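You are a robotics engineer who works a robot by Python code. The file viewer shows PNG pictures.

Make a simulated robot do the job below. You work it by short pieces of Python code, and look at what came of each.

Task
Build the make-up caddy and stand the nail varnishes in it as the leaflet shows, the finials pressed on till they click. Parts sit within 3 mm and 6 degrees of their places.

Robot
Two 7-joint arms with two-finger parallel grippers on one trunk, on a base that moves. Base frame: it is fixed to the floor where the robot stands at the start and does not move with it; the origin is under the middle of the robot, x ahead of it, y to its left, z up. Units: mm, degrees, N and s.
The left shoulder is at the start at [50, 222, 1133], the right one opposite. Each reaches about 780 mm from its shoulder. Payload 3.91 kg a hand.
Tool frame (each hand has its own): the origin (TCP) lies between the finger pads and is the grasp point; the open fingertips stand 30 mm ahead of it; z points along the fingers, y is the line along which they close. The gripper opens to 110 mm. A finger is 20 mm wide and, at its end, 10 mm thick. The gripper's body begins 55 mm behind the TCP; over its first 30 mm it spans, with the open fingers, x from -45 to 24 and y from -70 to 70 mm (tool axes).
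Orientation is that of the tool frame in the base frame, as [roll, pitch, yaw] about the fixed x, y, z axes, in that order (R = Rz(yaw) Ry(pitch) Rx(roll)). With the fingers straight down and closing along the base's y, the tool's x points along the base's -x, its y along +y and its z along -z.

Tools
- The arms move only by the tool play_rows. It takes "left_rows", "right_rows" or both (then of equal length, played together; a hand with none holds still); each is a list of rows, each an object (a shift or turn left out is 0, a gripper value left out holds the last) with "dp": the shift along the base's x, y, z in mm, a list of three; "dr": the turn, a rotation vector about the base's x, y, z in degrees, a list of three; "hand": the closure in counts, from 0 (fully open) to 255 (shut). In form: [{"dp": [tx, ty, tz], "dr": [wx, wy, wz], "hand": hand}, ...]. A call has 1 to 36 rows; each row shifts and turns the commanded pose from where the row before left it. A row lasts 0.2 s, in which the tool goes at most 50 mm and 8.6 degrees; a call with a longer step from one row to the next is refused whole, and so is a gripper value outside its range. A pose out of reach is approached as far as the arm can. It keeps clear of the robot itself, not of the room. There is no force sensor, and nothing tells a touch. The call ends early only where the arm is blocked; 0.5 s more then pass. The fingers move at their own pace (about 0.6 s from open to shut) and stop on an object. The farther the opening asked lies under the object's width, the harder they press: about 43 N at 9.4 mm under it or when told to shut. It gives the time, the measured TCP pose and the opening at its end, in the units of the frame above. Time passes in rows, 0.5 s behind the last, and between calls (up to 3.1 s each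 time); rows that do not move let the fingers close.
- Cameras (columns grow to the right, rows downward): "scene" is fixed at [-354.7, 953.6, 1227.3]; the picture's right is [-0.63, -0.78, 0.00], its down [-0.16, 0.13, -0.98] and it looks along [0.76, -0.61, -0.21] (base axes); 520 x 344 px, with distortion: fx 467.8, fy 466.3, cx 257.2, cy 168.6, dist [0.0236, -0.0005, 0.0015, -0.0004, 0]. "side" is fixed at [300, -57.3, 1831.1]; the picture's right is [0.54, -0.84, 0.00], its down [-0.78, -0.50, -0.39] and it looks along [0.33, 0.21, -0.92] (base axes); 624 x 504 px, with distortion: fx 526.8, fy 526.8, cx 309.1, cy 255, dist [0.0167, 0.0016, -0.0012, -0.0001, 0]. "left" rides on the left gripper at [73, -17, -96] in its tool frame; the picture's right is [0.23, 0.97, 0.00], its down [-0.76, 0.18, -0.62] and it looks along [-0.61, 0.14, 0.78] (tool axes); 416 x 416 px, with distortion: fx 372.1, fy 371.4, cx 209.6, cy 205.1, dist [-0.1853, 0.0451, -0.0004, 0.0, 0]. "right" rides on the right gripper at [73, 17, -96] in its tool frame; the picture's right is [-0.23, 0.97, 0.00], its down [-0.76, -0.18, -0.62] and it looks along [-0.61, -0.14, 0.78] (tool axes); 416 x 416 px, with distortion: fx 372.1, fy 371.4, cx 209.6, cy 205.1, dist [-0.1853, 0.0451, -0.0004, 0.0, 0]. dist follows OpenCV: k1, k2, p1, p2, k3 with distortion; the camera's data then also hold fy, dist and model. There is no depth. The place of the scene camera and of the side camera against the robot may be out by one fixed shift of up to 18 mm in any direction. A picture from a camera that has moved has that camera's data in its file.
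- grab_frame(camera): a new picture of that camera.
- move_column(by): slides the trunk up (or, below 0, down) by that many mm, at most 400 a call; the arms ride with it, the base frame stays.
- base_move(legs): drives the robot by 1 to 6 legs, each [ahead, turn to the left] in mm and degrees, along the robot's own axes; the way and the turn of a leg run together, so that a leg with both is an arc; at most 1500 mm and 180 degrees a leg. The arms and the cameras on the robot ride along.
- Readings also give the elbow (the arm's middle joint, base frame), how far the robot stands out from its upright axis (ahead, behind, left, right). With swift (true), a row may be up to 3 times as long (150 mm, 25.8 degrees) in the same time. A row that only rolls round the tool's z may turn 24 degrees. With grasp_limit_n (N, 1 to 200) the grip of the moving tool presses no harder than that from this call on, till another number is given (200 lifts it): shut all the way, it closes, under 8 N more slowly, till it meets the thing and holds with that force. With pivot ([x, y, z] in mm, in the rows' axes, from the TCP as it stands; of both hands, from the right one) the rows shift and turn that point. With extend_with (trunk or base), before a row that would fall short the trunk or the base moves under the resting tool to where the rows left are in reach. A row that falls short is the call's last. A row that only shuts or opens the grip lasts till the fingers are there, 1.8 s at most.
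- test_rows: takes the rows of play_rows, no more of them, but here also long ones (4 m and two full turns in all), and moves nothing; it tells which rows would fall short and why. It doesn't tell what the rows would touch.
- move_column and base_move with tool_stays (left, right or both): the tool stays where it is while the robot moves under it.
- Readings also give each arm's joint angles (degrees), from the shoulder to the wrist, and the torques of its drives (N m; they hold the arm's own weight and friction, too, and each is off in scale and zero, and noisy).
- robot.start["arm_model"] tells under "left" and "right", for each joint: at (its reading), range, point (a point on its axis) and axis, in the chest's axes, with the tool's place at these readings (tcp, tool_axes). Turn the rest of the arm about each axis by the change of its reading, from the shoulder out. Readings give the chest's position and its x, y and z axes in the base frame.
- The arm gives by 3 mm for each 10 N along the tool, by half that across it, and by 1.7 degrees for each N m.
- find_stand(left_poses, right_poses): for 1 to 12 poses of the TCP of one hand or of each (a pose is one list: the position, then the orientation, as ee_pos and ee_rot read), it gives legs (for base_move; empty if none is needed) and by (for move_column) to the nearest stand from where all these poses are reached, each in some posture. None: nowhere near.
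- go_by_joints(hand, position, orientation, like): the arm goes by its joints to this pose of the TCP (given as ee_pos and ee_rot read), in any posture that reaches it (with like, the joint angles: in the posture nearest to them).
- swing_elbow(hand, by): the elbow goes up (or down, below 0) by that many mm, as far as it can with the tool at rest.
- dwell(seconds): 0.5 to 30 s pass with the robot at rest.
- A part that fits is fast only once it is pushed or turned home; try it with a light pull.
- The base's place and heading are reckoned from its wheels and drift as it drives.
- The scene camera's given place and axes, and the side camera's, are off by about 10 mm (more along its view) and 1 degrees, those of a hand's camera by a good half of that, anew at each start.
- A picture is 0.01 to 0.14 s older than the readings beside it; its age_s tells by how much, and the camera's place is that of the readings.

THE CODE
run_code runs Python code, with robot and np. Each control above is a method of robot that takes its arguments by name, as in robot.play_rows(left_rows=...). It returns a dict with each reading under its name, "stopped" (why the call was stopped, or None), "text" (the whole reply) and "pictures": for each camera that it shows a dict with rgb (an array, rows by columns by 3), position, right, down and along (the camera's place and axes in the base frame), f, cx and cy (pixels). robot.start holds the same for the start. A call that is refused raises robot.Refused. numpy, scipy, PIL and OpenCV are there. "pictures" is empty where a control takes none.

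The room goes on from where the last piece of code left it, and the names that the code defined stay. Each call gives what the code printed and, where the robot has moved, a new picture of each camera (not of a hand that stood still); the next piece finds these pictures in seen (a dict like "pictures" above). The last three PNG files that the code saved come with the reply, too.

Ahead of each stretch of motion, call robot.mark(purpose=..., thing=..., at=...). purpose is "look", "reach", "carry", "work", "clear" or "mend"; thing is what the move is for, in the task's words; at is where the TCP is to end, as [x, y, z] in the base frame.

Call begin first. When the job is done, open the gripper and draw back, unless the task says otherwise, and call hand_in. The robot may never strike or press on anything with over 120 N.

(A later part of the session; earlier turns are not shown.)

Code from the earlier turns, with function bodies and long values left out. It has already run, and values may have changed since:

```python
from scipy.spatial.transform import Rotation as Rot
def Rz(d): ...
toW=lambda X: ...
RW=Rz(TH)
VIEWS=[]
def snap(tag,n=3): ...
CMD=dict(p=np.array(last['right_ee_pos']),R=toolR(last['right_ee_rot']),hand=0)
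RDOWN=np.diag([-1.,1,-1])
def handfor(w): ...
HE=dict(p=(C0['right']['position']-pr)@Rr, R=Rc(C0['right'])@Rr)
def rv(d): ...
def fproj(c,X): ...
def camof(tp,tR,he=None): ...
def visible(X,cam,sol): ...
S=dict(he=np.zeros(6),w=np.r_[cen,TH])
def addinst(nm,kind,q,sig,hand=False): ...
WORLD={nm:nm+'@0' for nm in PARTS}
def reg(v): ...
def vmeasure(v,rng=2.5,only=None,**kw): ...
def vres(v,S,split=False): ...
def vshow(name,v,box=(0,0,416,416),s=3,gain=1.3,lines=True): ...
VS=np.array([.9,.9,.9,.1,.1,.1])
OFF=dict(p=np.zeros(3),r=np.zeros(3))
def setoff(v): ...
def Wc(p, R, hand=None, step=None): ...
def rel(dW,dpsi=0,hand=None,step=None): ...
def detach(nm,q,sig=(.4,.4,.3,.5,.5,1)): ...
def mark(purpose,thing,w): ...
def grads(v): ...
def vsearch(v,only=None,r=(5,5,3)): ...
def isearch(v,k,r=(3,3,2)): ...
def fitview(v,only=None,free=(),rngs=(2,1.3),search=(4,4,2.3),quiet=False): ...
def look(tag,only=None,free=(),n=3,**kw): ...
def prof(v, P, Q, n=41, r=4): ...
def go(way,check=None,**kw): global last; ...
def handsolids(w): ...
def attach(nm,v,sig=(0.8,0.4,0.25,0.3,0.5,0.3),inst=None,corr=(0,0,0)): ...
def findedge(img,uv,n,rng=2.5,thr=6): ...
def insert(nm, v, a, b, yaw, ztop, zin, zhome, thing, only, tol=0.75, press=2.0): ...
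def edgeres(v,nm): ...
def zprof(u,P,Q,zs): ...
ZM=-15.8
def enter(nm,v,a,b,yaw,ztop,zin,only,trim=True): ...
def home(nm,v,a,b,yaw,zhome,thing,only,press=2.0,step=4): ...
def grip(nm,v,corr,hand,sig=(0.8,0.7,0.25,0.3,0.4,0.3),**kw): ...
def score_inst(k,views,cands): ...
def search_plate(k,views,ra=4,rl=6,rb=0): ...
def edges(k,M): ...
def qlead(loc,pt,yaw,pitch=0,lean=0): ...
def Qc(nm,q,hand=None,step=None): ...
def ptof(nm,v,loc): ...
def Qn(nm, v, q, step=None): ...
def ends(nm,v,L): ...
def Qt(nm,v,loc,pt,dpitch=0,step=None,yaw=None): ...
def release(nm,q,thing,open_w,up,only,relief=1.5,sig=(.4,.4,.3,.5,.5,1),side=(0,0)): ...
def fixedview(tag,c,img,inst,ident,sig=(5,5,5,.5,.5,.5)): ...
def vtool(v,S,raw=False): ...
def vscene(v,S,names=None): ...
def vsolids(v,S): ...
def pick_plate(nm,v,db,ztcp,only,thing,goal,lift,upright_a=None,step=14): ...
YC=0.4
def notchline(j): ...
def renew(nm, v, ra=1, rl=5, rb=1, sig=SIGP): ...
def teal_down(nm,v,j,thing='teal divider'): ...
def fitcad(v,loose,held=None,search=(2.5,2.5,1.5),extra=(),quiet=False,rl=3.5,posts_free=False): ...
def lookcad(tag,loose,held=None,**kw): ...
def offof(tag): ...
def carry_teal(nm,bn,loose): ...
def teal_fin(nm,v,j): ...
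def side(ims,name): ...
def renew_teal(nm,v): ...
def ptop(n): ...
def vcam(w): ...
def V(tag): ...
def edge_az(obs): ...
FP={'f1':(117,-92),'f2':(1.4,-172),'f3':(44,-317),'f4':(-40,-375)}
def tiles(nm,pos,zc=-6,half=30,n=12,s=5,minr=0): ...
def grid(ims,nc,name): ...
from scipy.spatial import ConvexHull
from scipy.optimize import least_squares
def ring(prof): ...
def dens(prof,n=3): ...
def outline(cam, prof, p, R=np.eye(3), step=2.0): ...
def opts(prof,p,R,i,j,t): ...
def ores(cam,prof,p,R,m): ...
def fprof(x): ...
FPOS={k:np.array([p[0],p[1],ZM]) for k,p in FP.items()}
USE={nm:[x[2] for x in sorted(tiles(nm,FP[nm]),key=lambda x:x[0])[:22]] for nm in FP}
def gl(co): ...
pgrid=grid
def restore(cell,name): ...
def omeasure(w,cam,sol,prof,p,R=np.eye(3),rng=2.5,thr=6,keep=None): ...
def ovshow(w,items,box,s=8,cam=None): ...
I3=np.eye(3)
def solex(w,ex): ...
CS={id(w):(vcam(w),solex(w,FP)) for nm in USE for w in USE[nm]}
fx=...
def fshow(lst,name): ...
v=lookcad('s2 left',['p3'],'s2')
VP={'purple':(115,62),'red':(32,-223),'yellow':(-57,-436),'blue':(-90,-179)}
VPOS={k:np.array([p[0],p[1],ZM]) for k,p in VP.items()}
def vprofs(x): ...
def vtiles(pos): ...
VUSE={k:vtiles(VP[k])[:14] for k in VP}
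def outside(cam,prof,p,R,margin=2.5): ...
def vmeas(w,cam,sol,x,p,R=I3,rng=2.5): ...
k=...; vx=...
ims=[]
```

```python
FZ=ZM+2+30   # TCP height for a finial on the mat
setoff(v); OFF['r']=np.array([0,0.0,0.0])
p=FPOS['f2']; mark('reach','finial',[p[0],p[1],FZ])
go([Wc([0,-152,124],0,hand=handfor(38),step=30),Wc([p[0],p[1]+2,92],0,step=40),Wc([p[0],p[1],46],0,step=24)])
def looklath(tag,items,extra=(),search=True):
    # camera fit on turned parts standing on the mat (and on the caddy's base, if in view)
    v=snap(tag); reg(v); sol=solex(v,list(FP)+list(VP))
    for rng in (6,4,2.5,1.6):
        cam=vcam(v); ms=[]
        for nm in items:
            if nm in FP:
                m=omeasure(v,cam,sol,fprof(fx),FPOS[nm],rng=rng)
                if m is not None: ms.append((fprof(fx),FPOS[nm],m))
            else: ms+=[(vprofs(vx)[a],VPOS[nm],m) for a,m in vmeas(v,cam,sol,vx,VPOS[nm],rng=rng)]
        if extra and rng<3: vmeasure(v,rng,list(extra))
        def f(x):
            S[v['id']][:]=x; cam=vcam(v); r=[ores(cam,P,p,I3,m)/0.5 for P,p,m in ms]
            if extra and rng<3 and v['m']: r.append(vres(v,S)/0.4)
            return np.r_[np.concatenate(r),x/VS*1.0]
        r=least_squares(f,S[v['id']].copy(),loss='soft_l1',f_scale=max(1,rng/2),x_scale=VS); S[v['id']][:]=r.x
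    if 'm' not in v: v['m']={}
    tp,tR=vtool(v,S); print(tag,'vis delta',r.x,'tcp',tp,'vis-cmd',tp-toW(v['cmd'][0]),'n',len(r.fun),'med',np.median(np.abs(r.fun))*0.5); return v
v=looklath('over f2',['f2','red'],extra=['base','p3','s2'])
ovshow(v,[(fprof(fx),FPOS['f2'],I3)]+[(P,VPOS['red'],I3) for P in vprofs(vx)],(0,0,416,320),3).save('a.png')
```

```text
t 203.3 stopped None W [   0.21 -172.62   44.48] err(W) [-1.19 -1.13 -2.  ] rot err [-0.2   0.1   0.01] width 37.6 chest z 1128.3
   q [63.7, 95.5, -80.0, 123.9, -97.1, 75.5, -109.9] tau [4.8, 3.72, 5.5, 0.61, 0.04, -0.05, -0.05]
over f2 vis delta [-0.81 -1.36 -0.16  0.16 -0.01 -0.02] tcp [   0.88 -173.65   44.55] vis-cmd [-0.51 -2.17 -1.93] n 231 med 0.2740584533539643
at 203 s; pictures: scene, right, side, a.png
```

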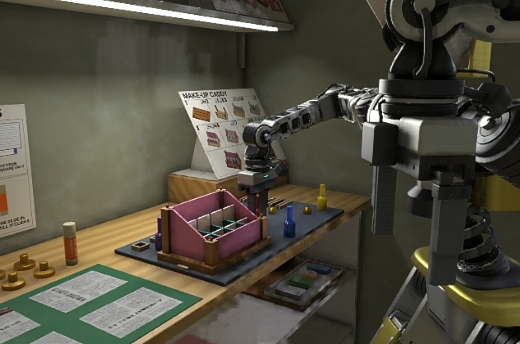

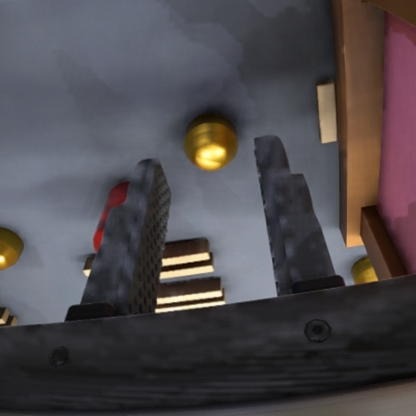

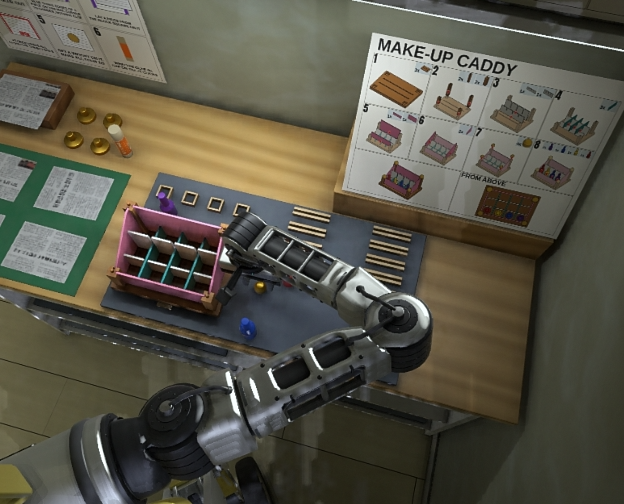

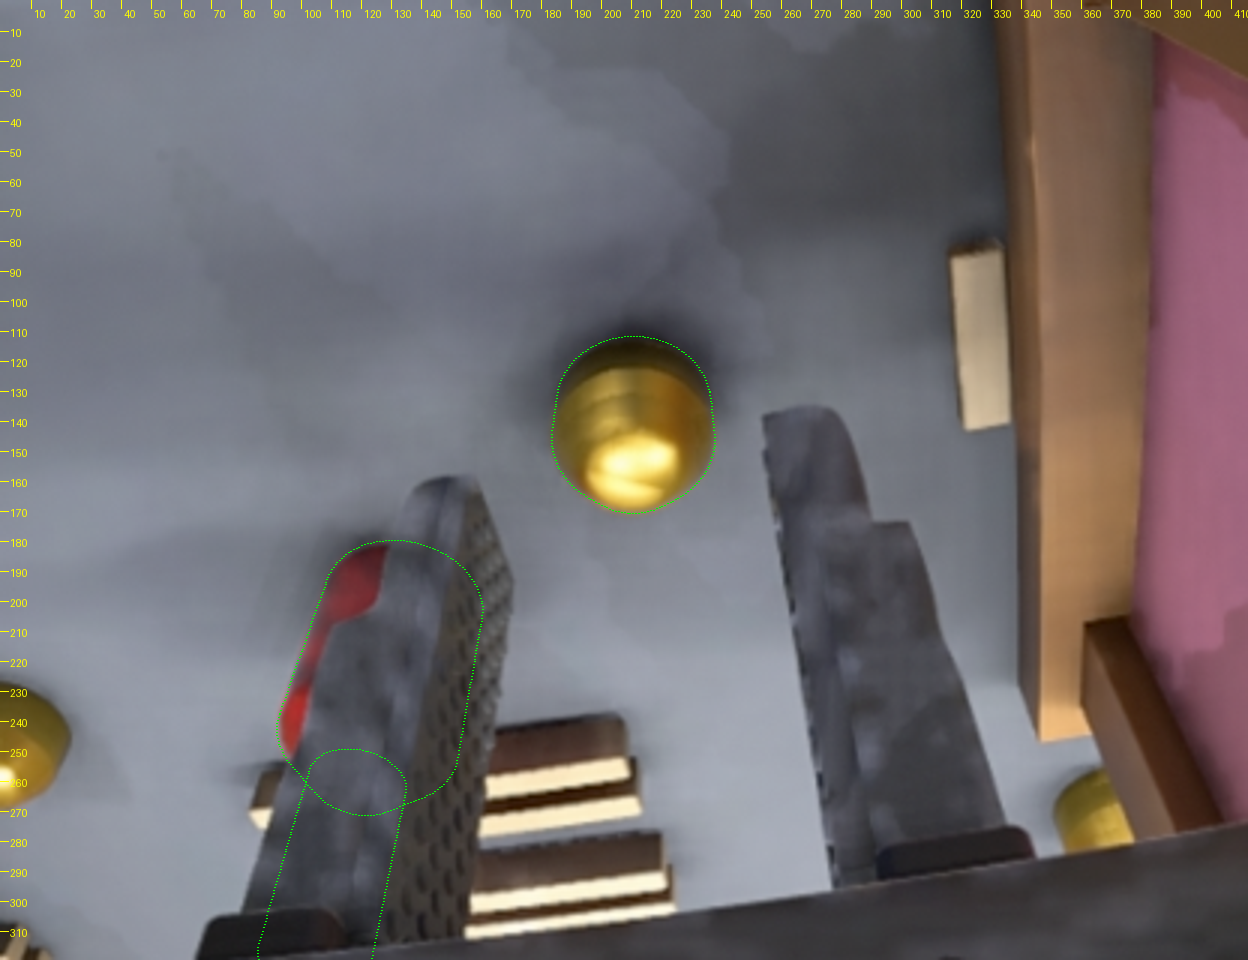

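```python
setoff(v); OFF['r']=np.zeros(3)
go([Wc([p[0],p[1]-YC,FZ+0.3],0,step=10)])
v=looklath('at f2',['f2','red'],extra=['base','p3','s2'])
ovshow(v,[(fprof(fx),FPOS['f2'],I3)]+[(P,VPOS['red'],I3) for P in vprofs(vx)],(0,0,416,320),3).save('a.png')
```

```text
t 204.2 stopped None W [   1.72 -173.13   18.28] err(W) [-0.84 -1.43 -0.15] rot err [-0.3   0.2   0.01] width 37.6 chest z 1128.3
   q [60.8, 93.6, -82.4, 121.8, -100.1, 71.1, -109.4] tau [5.23, 3.87, 5.47, 0.55, 0.08, -0.05, -0.09]
at f2 vis delta [ 0.69  0.42 -0.2  -0.14 -0.12  0.12] tcp [   2.49 -173.54   17.44] vis-cmd [-0.08 -1.84 -0.99] n 220 med 0.27523877731468466
at 204 s; pictures: scene, right, side, a.png
```

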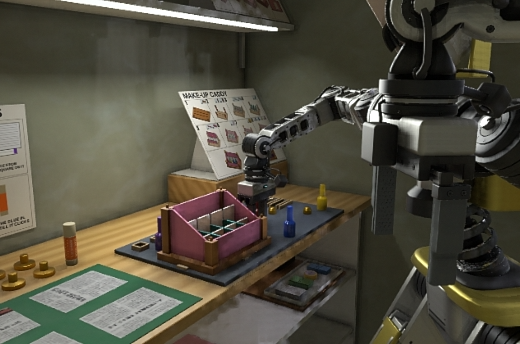

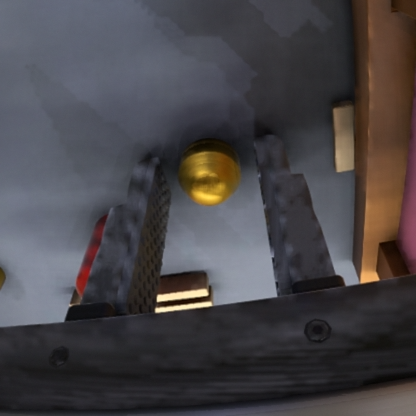

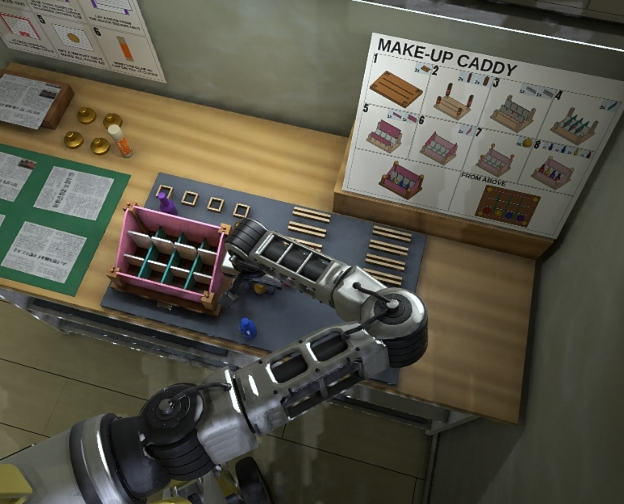

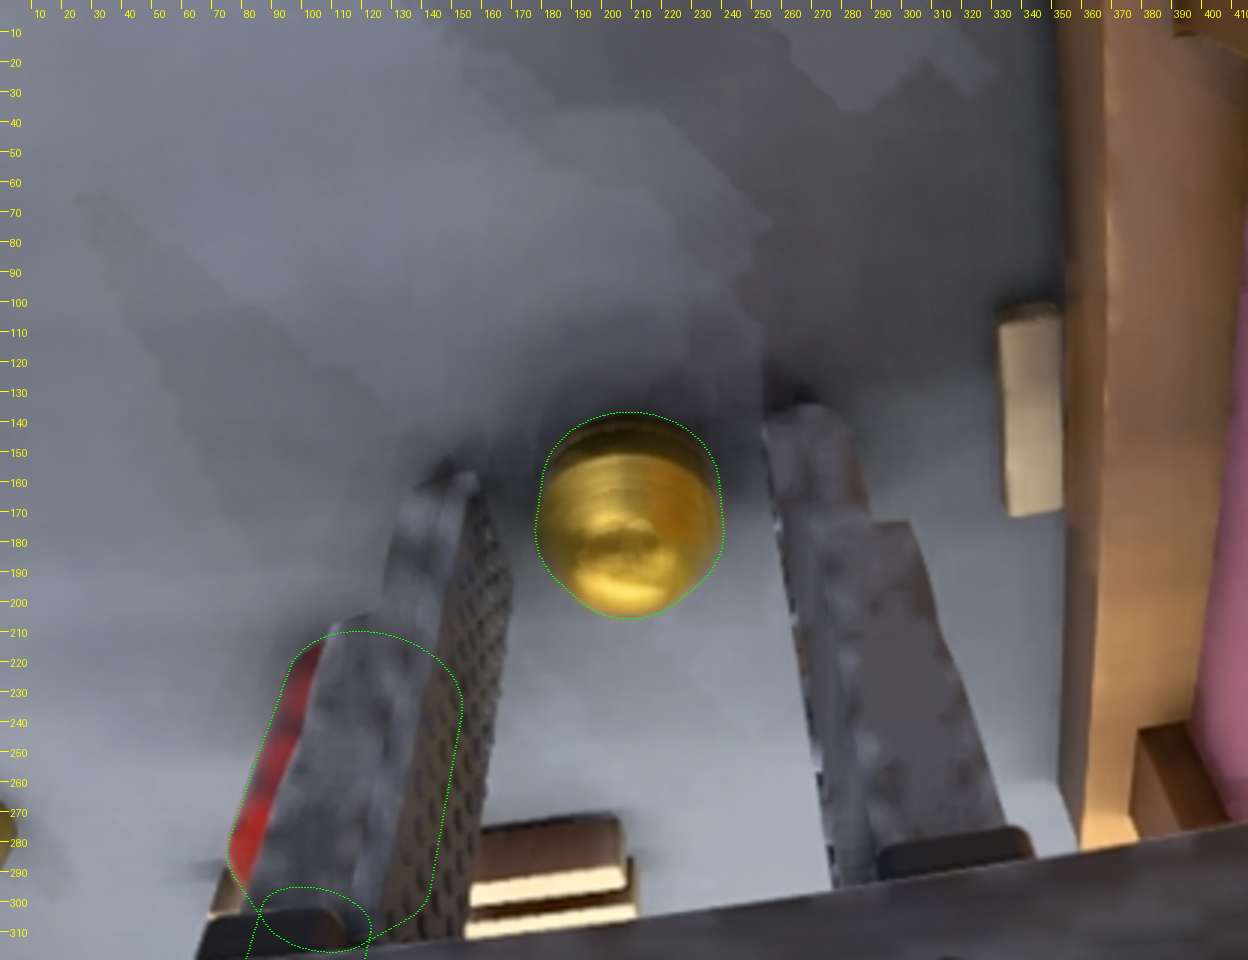

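```python
FH={}
def fgrip(nm,v,ztarget):
    tp,tR=vtool(v,S); corr=np.array([0,0,ztarget-tp[2]]); way=[]
    if abs(corr[2])>0.7: way=[rel(corr)]
    else: corr*=0
    go(way+[rel(corr,hand=255)])
    ph=tR.T@(FPOS[nm]-tp-corr); print('seen in hand',ph); ph[1]=YC
    FH[nm]=dict(p=ph,R=tR.T.copy(),p0=ph.copy()); WORLD.pop(nm,None)
def handfit(nm,v,sig=(0.8,0.3,0.3),rngs=(3,2,1.5),store=True,quiet=False):
    # outline of the held finial, in the tool's frame
    cam=camof(np.zeros(3),np.eye(3),HE); sol=handsolids(v['w']); h=FH[nm]; x=h['p'].copy()
    for rng in rngs:
        m=omeasure(v,cam,sol,fprof(fx),x,h['R'],rng=rng)
        r=least_squares(lambda x:np.r_[ores(cam,fprof(fx),x,h['R'],m)/0.6,(x-h['p0'])/np.array(sig)],x,loss='soft_l1'); x=r.x
    if store: h['p']=x
    if not quiet: print(nm,'in hand',x,'n',len(m[0]),'med',np.median(np.abs(r.fun[:-3]))*0.6)
    return ovshow(v,[(fprof(fx),x,h['R'])],(160,110,260,230),7,cam=cam)
fgrip('f2',v,16.2)
mark('carry','finial',[-60.3,95.6,83])
go([rel([0,0,22],step=22),rel([-4,2,72],step=28)])
v=snap('f2 lifted'); reg(v); v['m']={}
handfit('f2',v).save('a.png')
```

```text
t 204.8 stopped None W [   2.98 -173.77   16.78] err(W) [ 0.42 -2.07 -0.42] rot err [0.2  0.4  0.01] width 23.3 chest z 1128.3
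   q [60.7, 93.8, -82.5, 121.5, -99.7, 70.5, -110.0] tau [5.05, 3.72, 5.4, 0.63, 0.18, 0.04, -0.08]
seen in hand [ 0.45  0.29 32.  ]
t 205.9 stopped None W [  -1.99 -170.07   87.78] err(W) [-0.56 -0.37 -1.42] rot err [0.2  0.4  0.01] width 23.3 chest z 1128.3
   q [66.2, 97.2, -73.6, 125.7, -91.4, 82.4, -110.5] tau [4.53, 2.3, 5.66, -0.53, 0.15, 0.01, -0.07]
f2 in hand [-1.4  -0.   35.41] n 55 med 0.3452429377394985
at 206 s; pictures: scene, right, side, a.png
```

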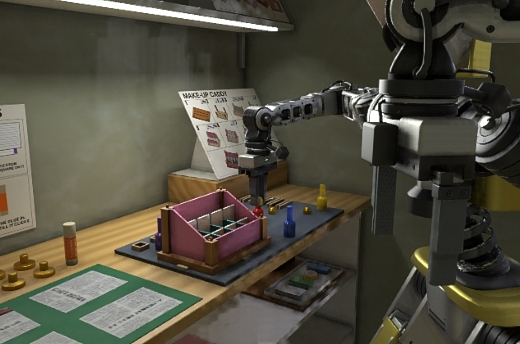

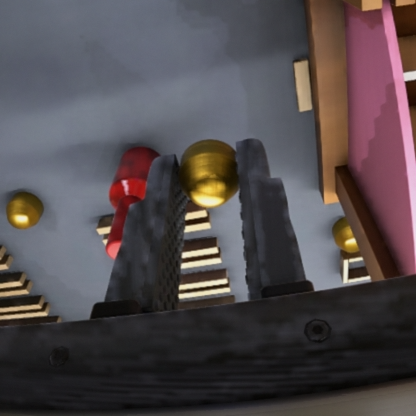

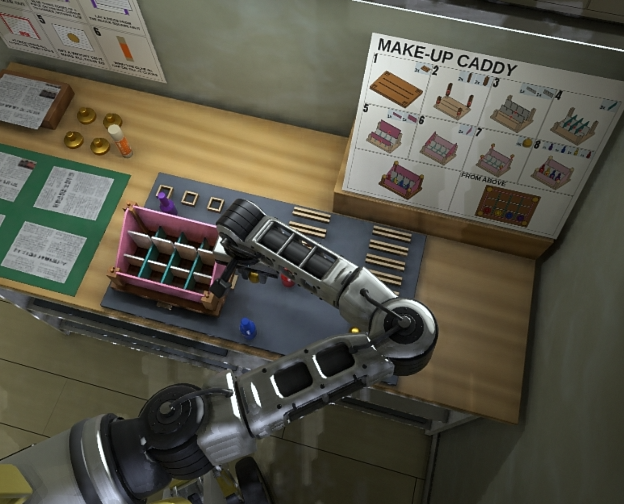

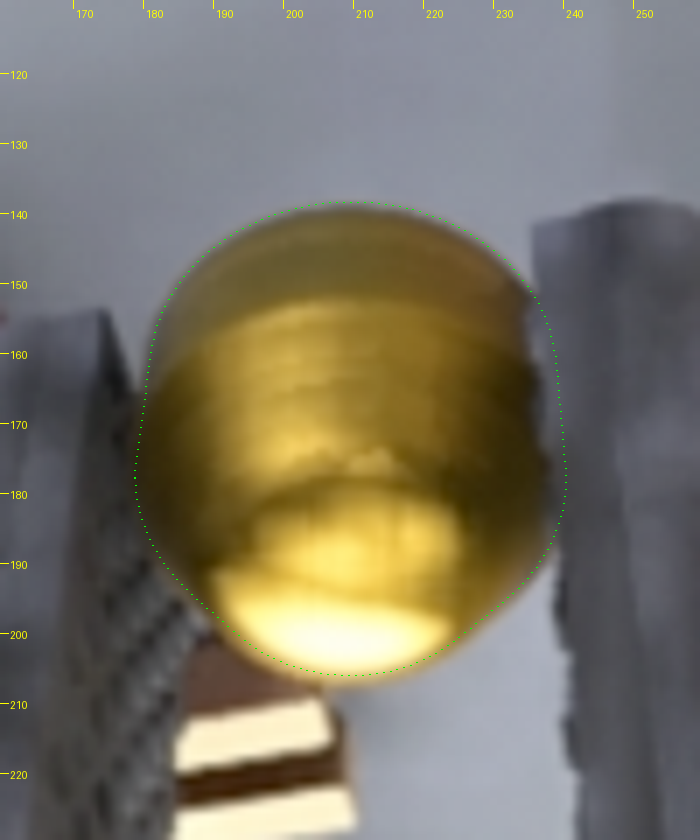

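```python
def handfit(nm,v,rngs=(3,2,1.5),store=True,quiet=False,z=None,prof=None):
    cam=camof(np.zeros(3),np.eye(3),HE); sol=handsolids(v['w']); h=FH[nm]; p0=h['p0'].copy(); up=h['R'][:,2]
    if z is not None: p0[2]=z
    B=np.array([np.cross([0,1,0],up),[0,1,0]]); x=np.zeros(3); prof=prof or fprof(fx)
    for rng in rngs:
        m=omeasure(v,cam,sol,prof,p0+x[:2]@B,h['R'],rng=rng)
        r=least_squares(lambda x:(ores(cam,prof,p0+x[:2]@B,h['R'],m)+x[2])/0.5,x,loss='soft_l1'); x=r.x
    ph=p0+x[:2]@B
    if store: h['p']=ph
    if not quiet: print(nm,'in hand',ph,'edge bias',round(x[2],2),'n',len(m[0]),'med',round(np.median(np.abs(r.fun))*0.5,2))
    return ovshow(v,[(prof,ph,h['R'])],(160,110,260,230),7,cam=cam)
a_=handfit('f2',V('at f2'),store=False,z=33.24); b_=handfit('f2',v); side([a_,b_],'a.png')
```

```text
f2 in hand [ 0.43  0.31 33.24] edge bias -0.21 n 87 med 0.2
f2 in hand [ 0.82  0.42 32.  ] edge bias -1.02 n 52 med 0.26
at 206 s; pictures: a.png
```

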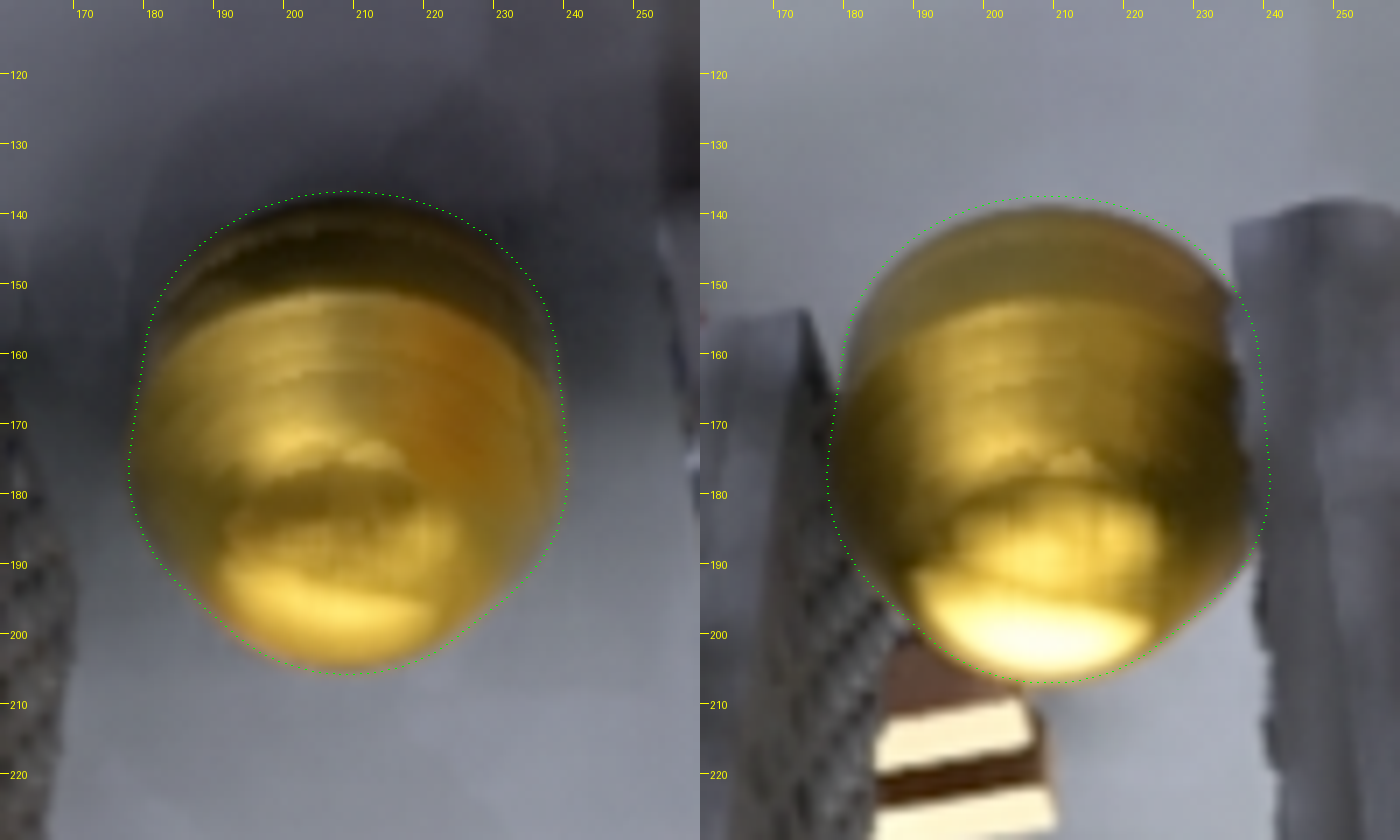

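```python
fx=np.array([12.05,11.0,8.0,18.2,2.5,21.]); handfit('f2',v,z=32.1)
FH['f2']['p']=np.array([0.55,0.4,32.1]); FH['f2']['p0']=FH['f2']['p'].copy()
def Fc(nm,P,psi,step=None,hand=None,tilt=0):
    R=Rz(psi)@rv(np.array([0,tilt,0.]))@RDOWN; return Wc(np.array(P,float)-R@FH[nm]['p'],R,hand,step)
def fpos(nm,v):
    tp,tR=vtool(v,S); return tp+tR@FH[nm]['p']
def ftilt(nm,v):
    tp,tR=vtool(v,S); u=(tR@FH[nm]['R'])[:,2]; return np.degrees(u[:2])
OFF['p']=np.array([-1.0,-0.8,0]); OFF['r']=np.zeros(3)
T=ptop('p1'); print(T)
go([Fc('f2',[-30,-125,82],0,step=40),Fc('f2',[-52,60,80],0,step=45),Fc('f2',[T[0]+1,T[1]-4,70],0,step=30),Fc('f2',[T[0],T[1],63.5],0,step=8)])
v=lookcad('f2 hover',['p1'],None); print(fpos('f2',v),ftilt('f2',v),ptop('p1'))
vshow('a.png',v,(0,0,416,320),3)
```

```text
f2 in hand [ 0.87  0.41 32.1 ] edge bias -0.5 n 56 med 0.25
[-60.33  95.61  50.9 ]
t 208.3 stopped None W [-58.61  95.95  94.08] err(W) [ 0.18 -0.06 -1.52] rot err [0.1  0.4  0.01] width 23.3 chest z 1128.5
   q [76.8, 42.1, -77.4, 106.7, -97.9, 96.1, -76.2] tau [12.13, -0.58, 6.34, 0.53, 0.02, -0.1, -0.09]
f2 hover vis delta [-0.49  0.35 -1.48 -0.06  0.03  0.03] | tcp [-58.04  95.26  93.34] | vis-cmd [ 0.74 -0.75 -2.26]
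    {'base@0': (84, 0.46), 'p1@s12': (39, 0.15), 'kF@s': (134, 0.22), 'wF@s15': (69, 0.18), 'wB@s16': (35, 0.23), 't1@s3': (34, 0.15), 't2@s2': (70, 0.18), 't3@s1': (10, 0.36), 's1@s': (55, 0.29)}
    {'p1': [-60.33, 95.54, -10.31, -0.41, 0.15, 90.12]}
[-58.79  95.7   61.25] [ 0.39 -0.45] [-60.77  95.7   50.89]
at 208 s; pictures: scene, right, side, a.png
```

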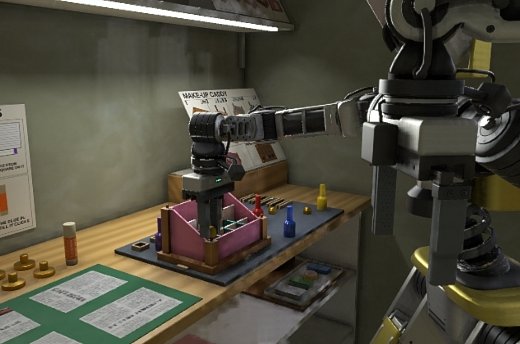

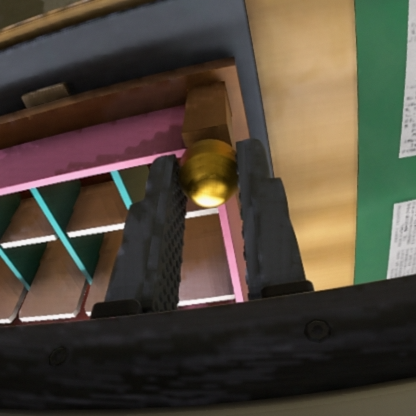

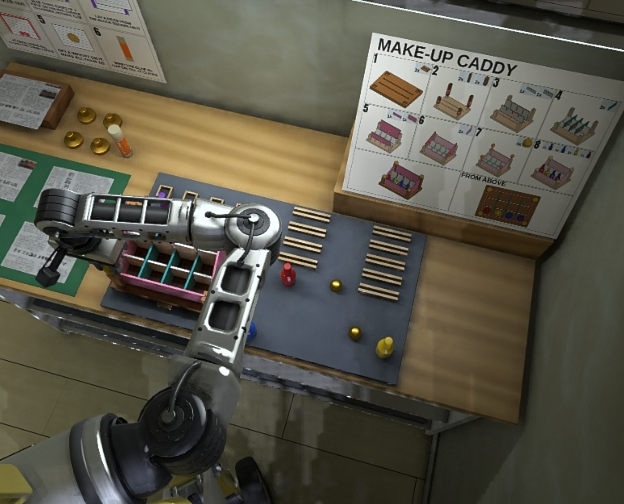

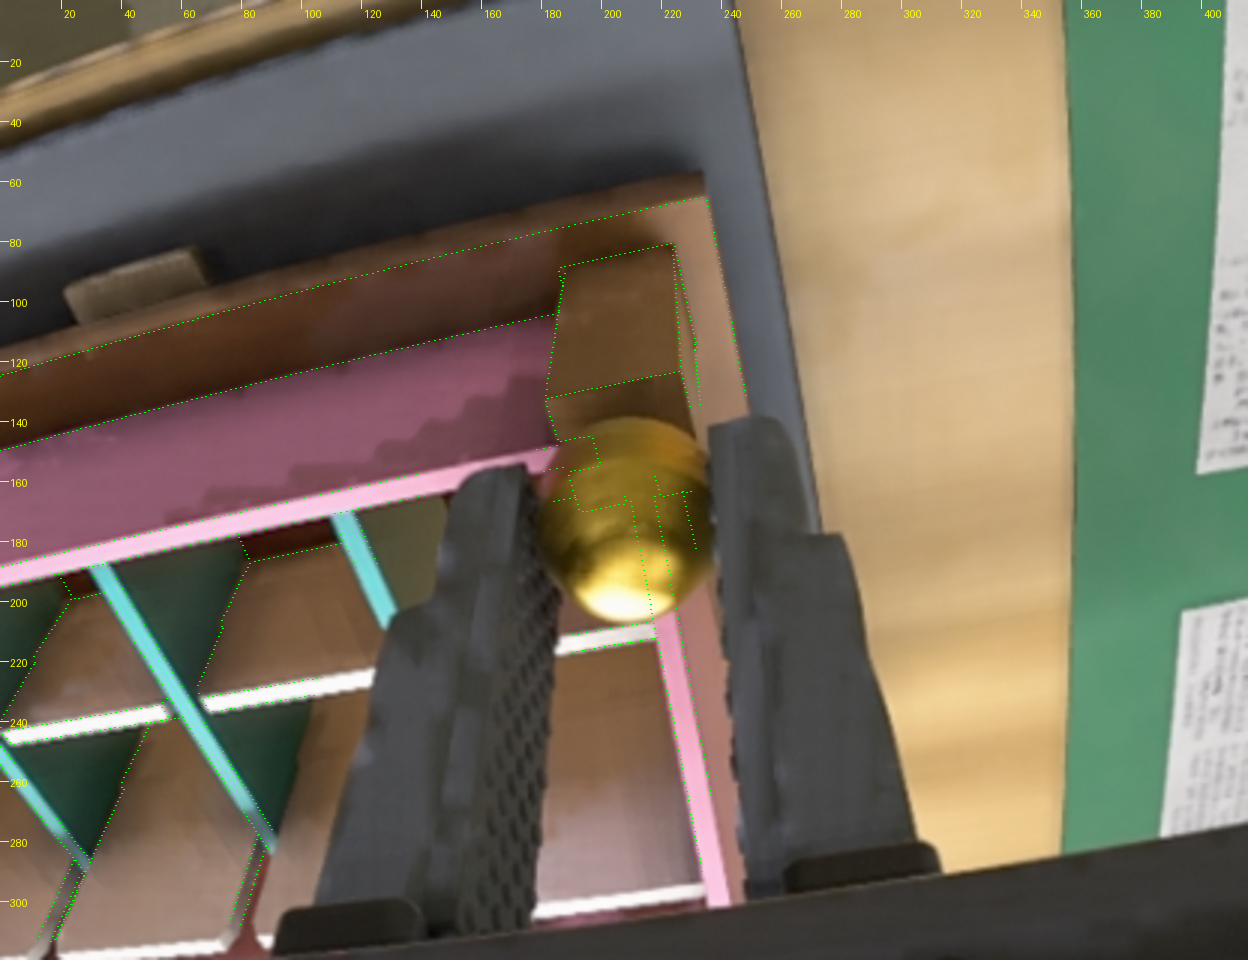

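```python
def handinst(nm,kind='fin'):
    addinst(nm+'@h',kind,np.r_[FH[nm]['p'],Rot.from_matrix(FH[nm]['R']).as_euler('xyz',degrees=True)],[1]*6,hand=True); WORLD[nm]=nm+'@h'
handinst('f2'); v['inst']['f2']='f2@h'
WORLD['p1']='p1@s11'; v['inst']['p1']='p1@s11'
fitcad(v,['p1','kF'],None); print(fpos('f2',v),ftilt('f2',v),ptop('p1'))
handfit('f2',v,store=False)
side([vshow(None,v,(160,60,260,170),7),vshow(None,v,(160,60,260,170),7,lines=False,gain=2)],'a.png')
```

```text
f2 hover vis delta [-0.39  0.32 -1.52 -0.05 -0.01  0.01] | tcp [-57.94  95.23  93.3 ] | vis-cmd [ 0.84 -0.78 -2.3 ]
    {'base@0': (84, 0.31), 'p1@s13': (36, 0.14), 'kF@s1': (133, 0.16), 'wF@s15': (60, 0.17), 'wB@s16': (35, 0.22), 't1@s3': (35, 0.17), 't2@s2': (70, 0.18), 't3@s1': (11, 0.18), 's1@s': (38, 0.14)}
    {'p1': [-60.32, 95.55, -10.31, -0.33, 0.13, 90.1], 'kF': [-60.17, 0.3, 0.01, 0.0, 0.01, -90.06]}
[-58.67  95.67  61.2 ] [ 0.36 -0.46] [-60.67  95.68  50.89]
f2 in hand [ 0.76  0.43 32.1 ] edge bias -0.49 n 54 med 0.25
at 208 s; pictures: a.png
```

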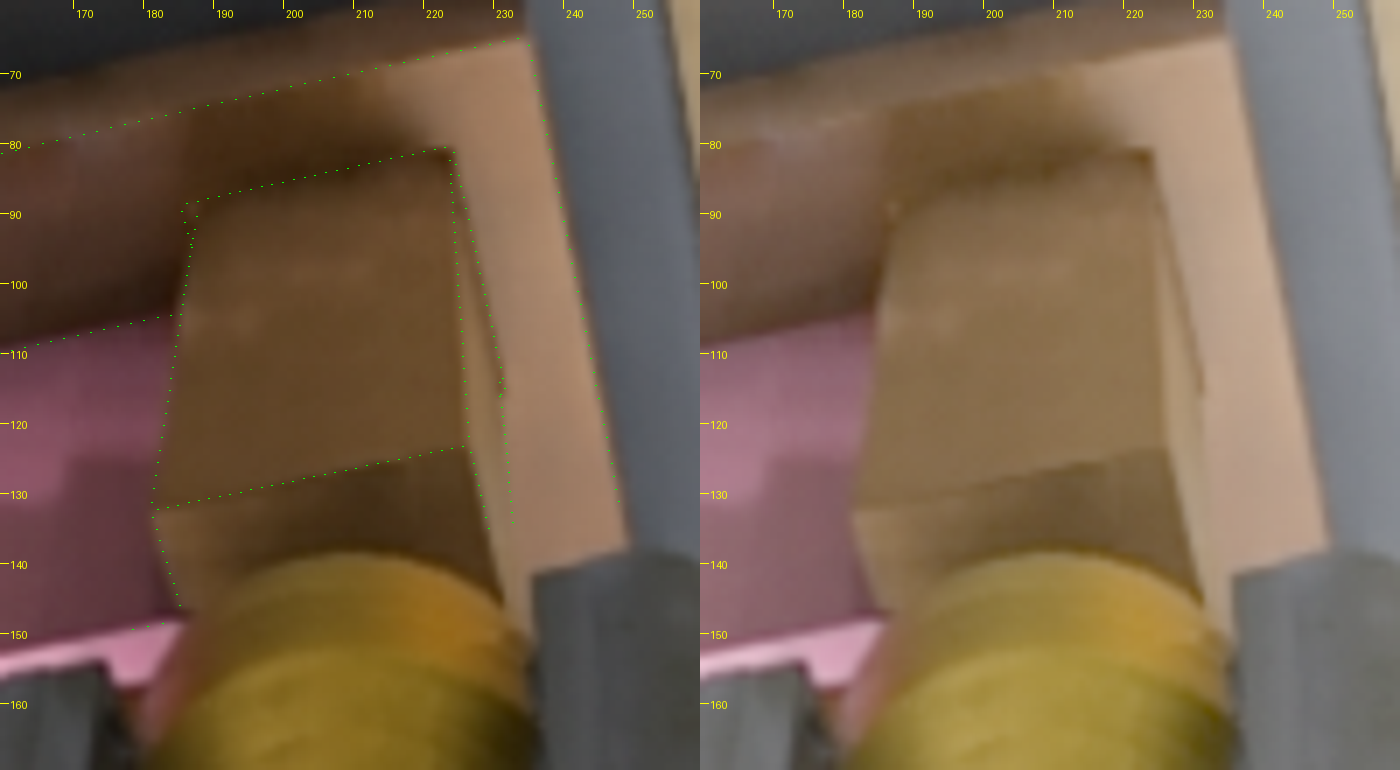

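```python
FH['f2']['p'][0]=0.65
def fnudge(nm,v,P,step=None):
    t=(v['cmd'][0]+RW@(np.array(P,float)-fpos(nm,v)),v['cmd'][1],None); return t if step is None else t+(step,)
def flook(tag,nm,post,loose=()):
    v=lookcad(tag,[post]+list(loose),None,quiet=True); tp,tR=vtool(v,S); F=fpos(nm,v); T=ptop(post)
    print(tag,'vis-cmd',(tp-toW(v['cmd'][0])).round(2),'finial',F.round(2),'post',T.round(2),'diff',(F-T).round(2),'tilt',ftilt(nm,v).round(2),{k:(len(r),round(float(np.median(np.abs(r))),2)) for k,r in vres(v,S,True).items() if k[:2] in(post,'ba')}); return v
go([fnudge('f2',v,[-60.5,95.65,60.8])])
v=flook('f2 aim','f2','p1')
```

```text
t 208.7 stopped None W [-58.95  96.81  93.88] err(W) [ 1.56  0.81 -1.32] rot err [0.2  0.4  0.01] width 23.3 chest z 1128.5
   q [76.9, 42.0, -77.3, 107.0, -97.9, 96.2, -75.9] tau [12.47, -0.41, 6.34, 0.59, 0.15, 0.07, -0.09]
f2 aim vis-cmd [ 0.92 -0.35 -1.16] finial [-60.4   96.11  61.94] post [-60.63  95.77  50.89] diff [ 0.23  0.34 11.05] tilt [ 0.31 -0.51] {'base@0': (90, 0.36), 'p1@s14': (36, 0.07)}
at 209 s; pictures: scene, side
```

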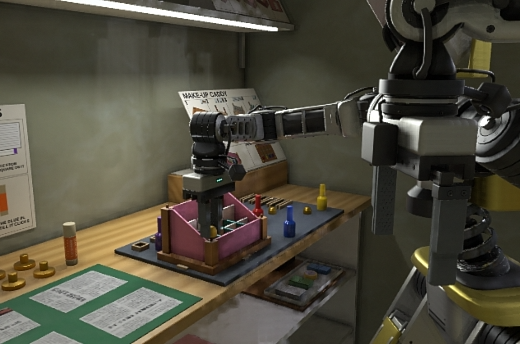

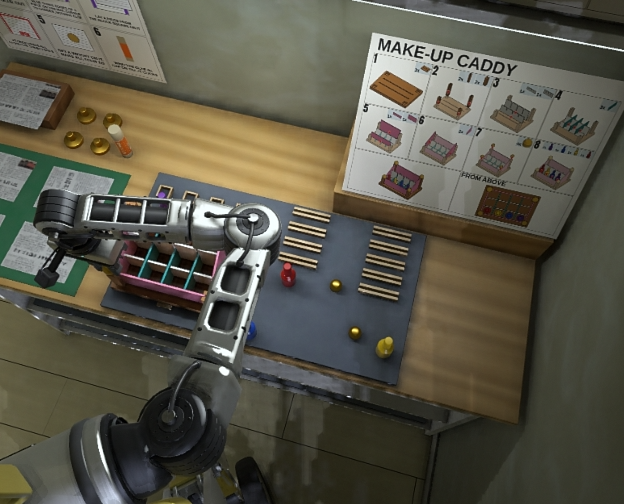

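```python
go([rel([-0.15,-0.25,-7],step=1.8)])
v=flook('f2 in','f2','p1'); handfit('f2',v,store=False)
side([vshow(None,v,(160,90,260,220),6),vshow(None,v,(160,90,260,220),6,lines=False,gain=2)],'a.png')
```

```text
t 209.8 stopped None W [-61.11  95.74  85.98] err(W) [-0.45  0.   -2.22] rot err [0.2  0.4  0.01] width 23.3 chest z 1128.5
   q [76.1, 42.2, -77.8, 107.2, -98.7, 95.4, -75.9] tau [11.99, -1.08, 6.16, 0.41, 0.11, 0.02, -0.04]
f2 in vis-cmd [ 0.31 -0.86 -1.64] finial [-61.18  95.32  54.46] post [-60.93  95.63  50.89] diff [-0.26 -0.31  3.57] tilt [ 0.36 -0.46] {'base@0': (80, 0.46), 'p1@s15': (25, 0.12)}
f2 in hand [ 0.69  0.37 32.1 ] edge bias -0.37 n 58 med 0.22
at 210 s; pictures: scene, right, side, a.png
```

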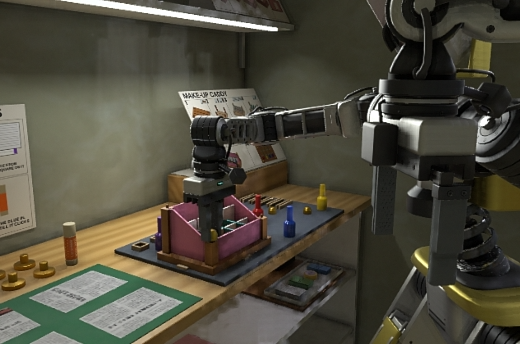

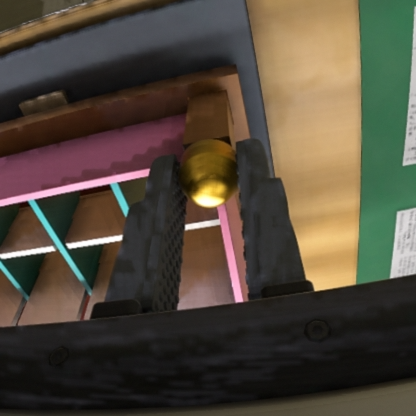

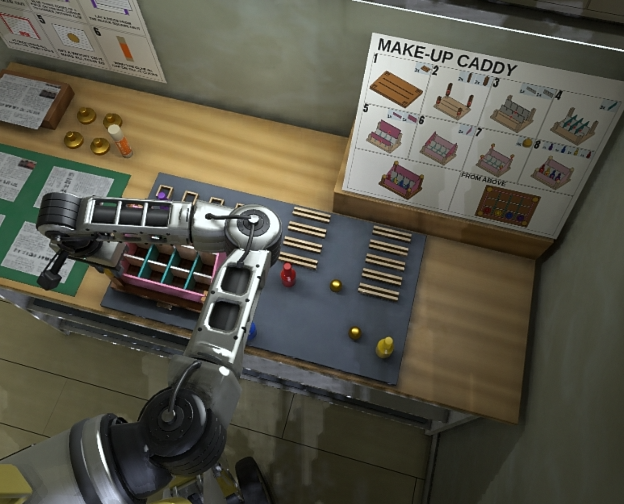

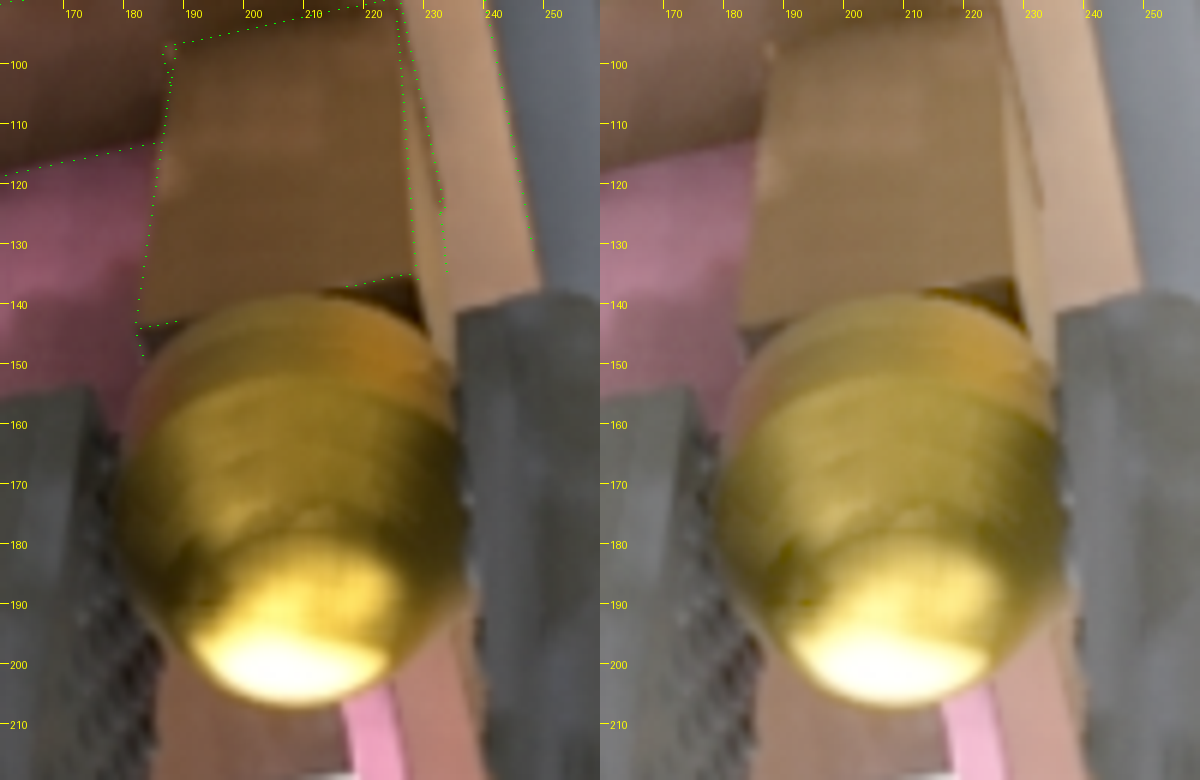

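```python
mark('work','finial',[-60.5,95.6,83])
z0=(vtool(v,S)[0]-toW(v['cmd'][0]))[2]; tau0=v['tau'].copy()
go([rel([0.3,0.2,-9.5],step=1.9)])
v=flook('f2 press','f2','p1'); handfit('f2',v,store=False); print('give',(vtool(v,S)[0]-toW(v['cmd'][0]))[2]-z0, v['tau']-tau0)
side([vshow(None,v,(160,90,260,220),6),vshow(None,v,(160,90,260,220),6,lines=False,gain=2)],'a.png')
```

```text
t 211.2 stopped None W [-60.41  95.61  82.78] err(W) [-0.05 -0.33  4.08] rot err [ 0.3  -0.1   0.01] width 23.3 chest z 1128.7
   q [75.7, 42.1, -78.1, 107.3, -99.6, 95.0, -75.7] tau [7.87, -0.78, 3.38, 0.59, 0.35, -0.4, -0.07]
f2 press vis-cmd [-0.05 -0.99  4.18] finial [-61.02  95.44  50.78] post [-61.17  95.63  50.88] diff [ 0.14 -0.19 -0.11] tilt [-0.03 -0.55] {'base@0': (87, 0.42), 'p1@s16': (24, 0.07)}
f2 in hand [ 0.72  0.39 32.1 ] edge bias -0.43 n 55 med 0.24
give 5.82078888112261 [-4.12  0.3  -2.78  0.18  0.24 -0.42 -0.03]
at 211 s; pictures: scene, right, side, a.png
```

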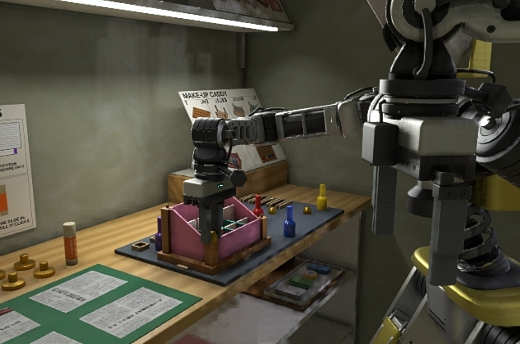

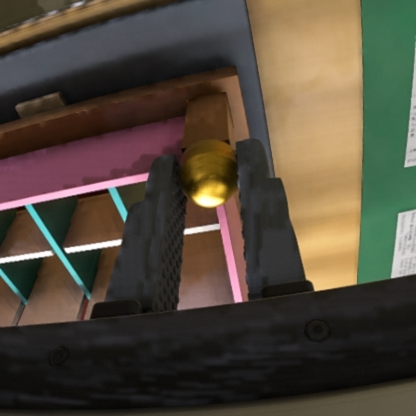

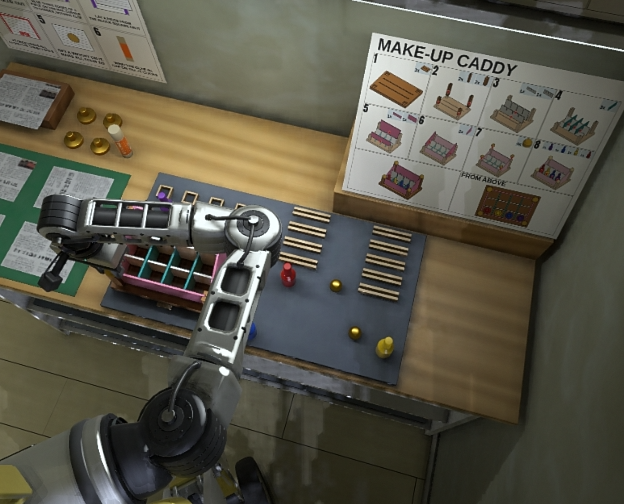

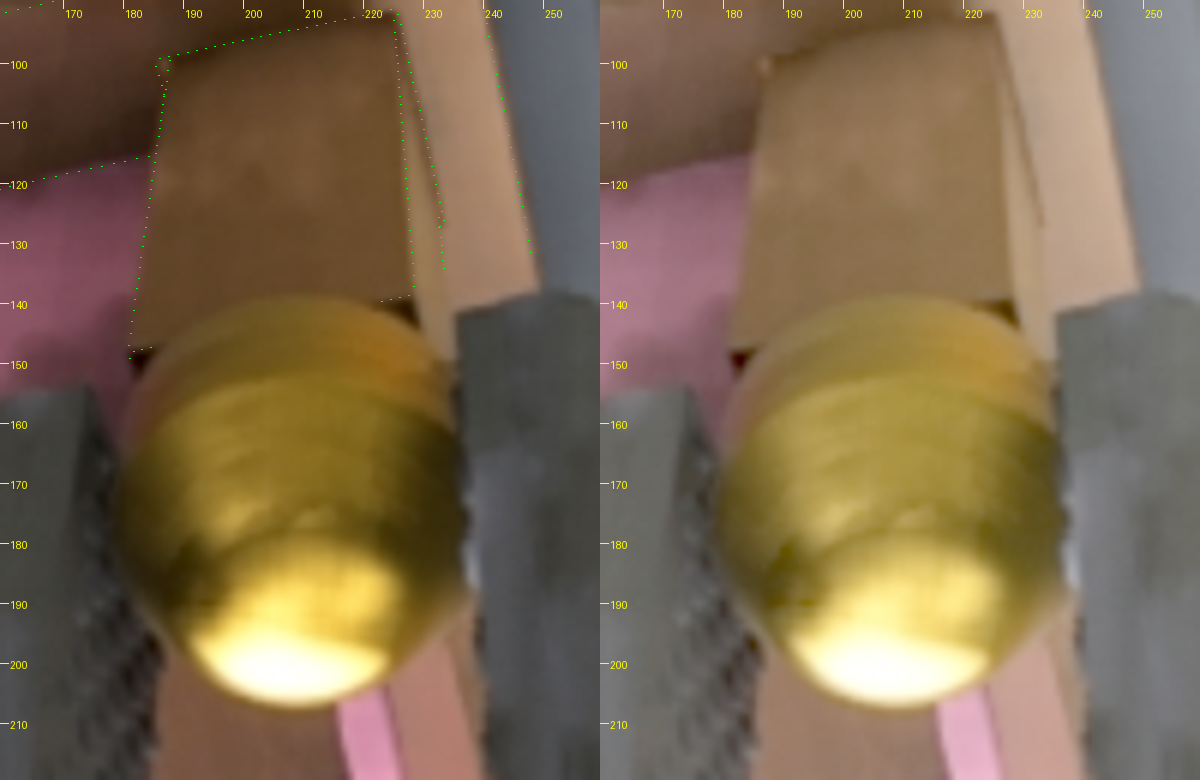

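```python
vp1=v
go([rel([0,0,-4.8],step=1.6)])
v=flook('f2 press2','f2','p1'); handfit('f2',v,store=False); print('give',(vtool(v,S)[0]-toW(v['cmd'][0]))[2]-z0, v['tau']-tau0)
side([vshow(None,vp1,(160,90,260,220),6,lines=False,gain=2),vshow(None,v,(160,90,260,220),6,lines=False,gain=2)],'a.png')
```

```text
t 212.0 stopped None W [-60.54  95.87  82.58] err(W) [-0.18 -0.07  8.68] rot err [ 0.2  -0.2  -0.19] width 23.3 chest z 1128.3
   q [75.6, 42.0, -78.1, 107.2, -99.7, 94.9, -75.7] tau [4.18, -0.89, 0.6, 0.12, 0.16, -0.73, -0.06]
f2 press2 vis-cmd [-0.13 -0.83  8.86] finial [-61.06  95.64  50.66] post [-61.26  95.79  50.88] diff [ 0.2  -0.15 -0.22] tilt [-0.11 -0.62] {'base@0': (88, 0.36), 'p1@s17': (21, 0.07)}
f2 in hand [ 0.7  0.4 32.1] edge bias -0.47 n 53 med 0.24
give 10.504267362691536 [-7.81  0.19 -5.56 -0.29  0.05 -0.75 -0.02]
at 212 s; pictures: scene, side, a.png
```

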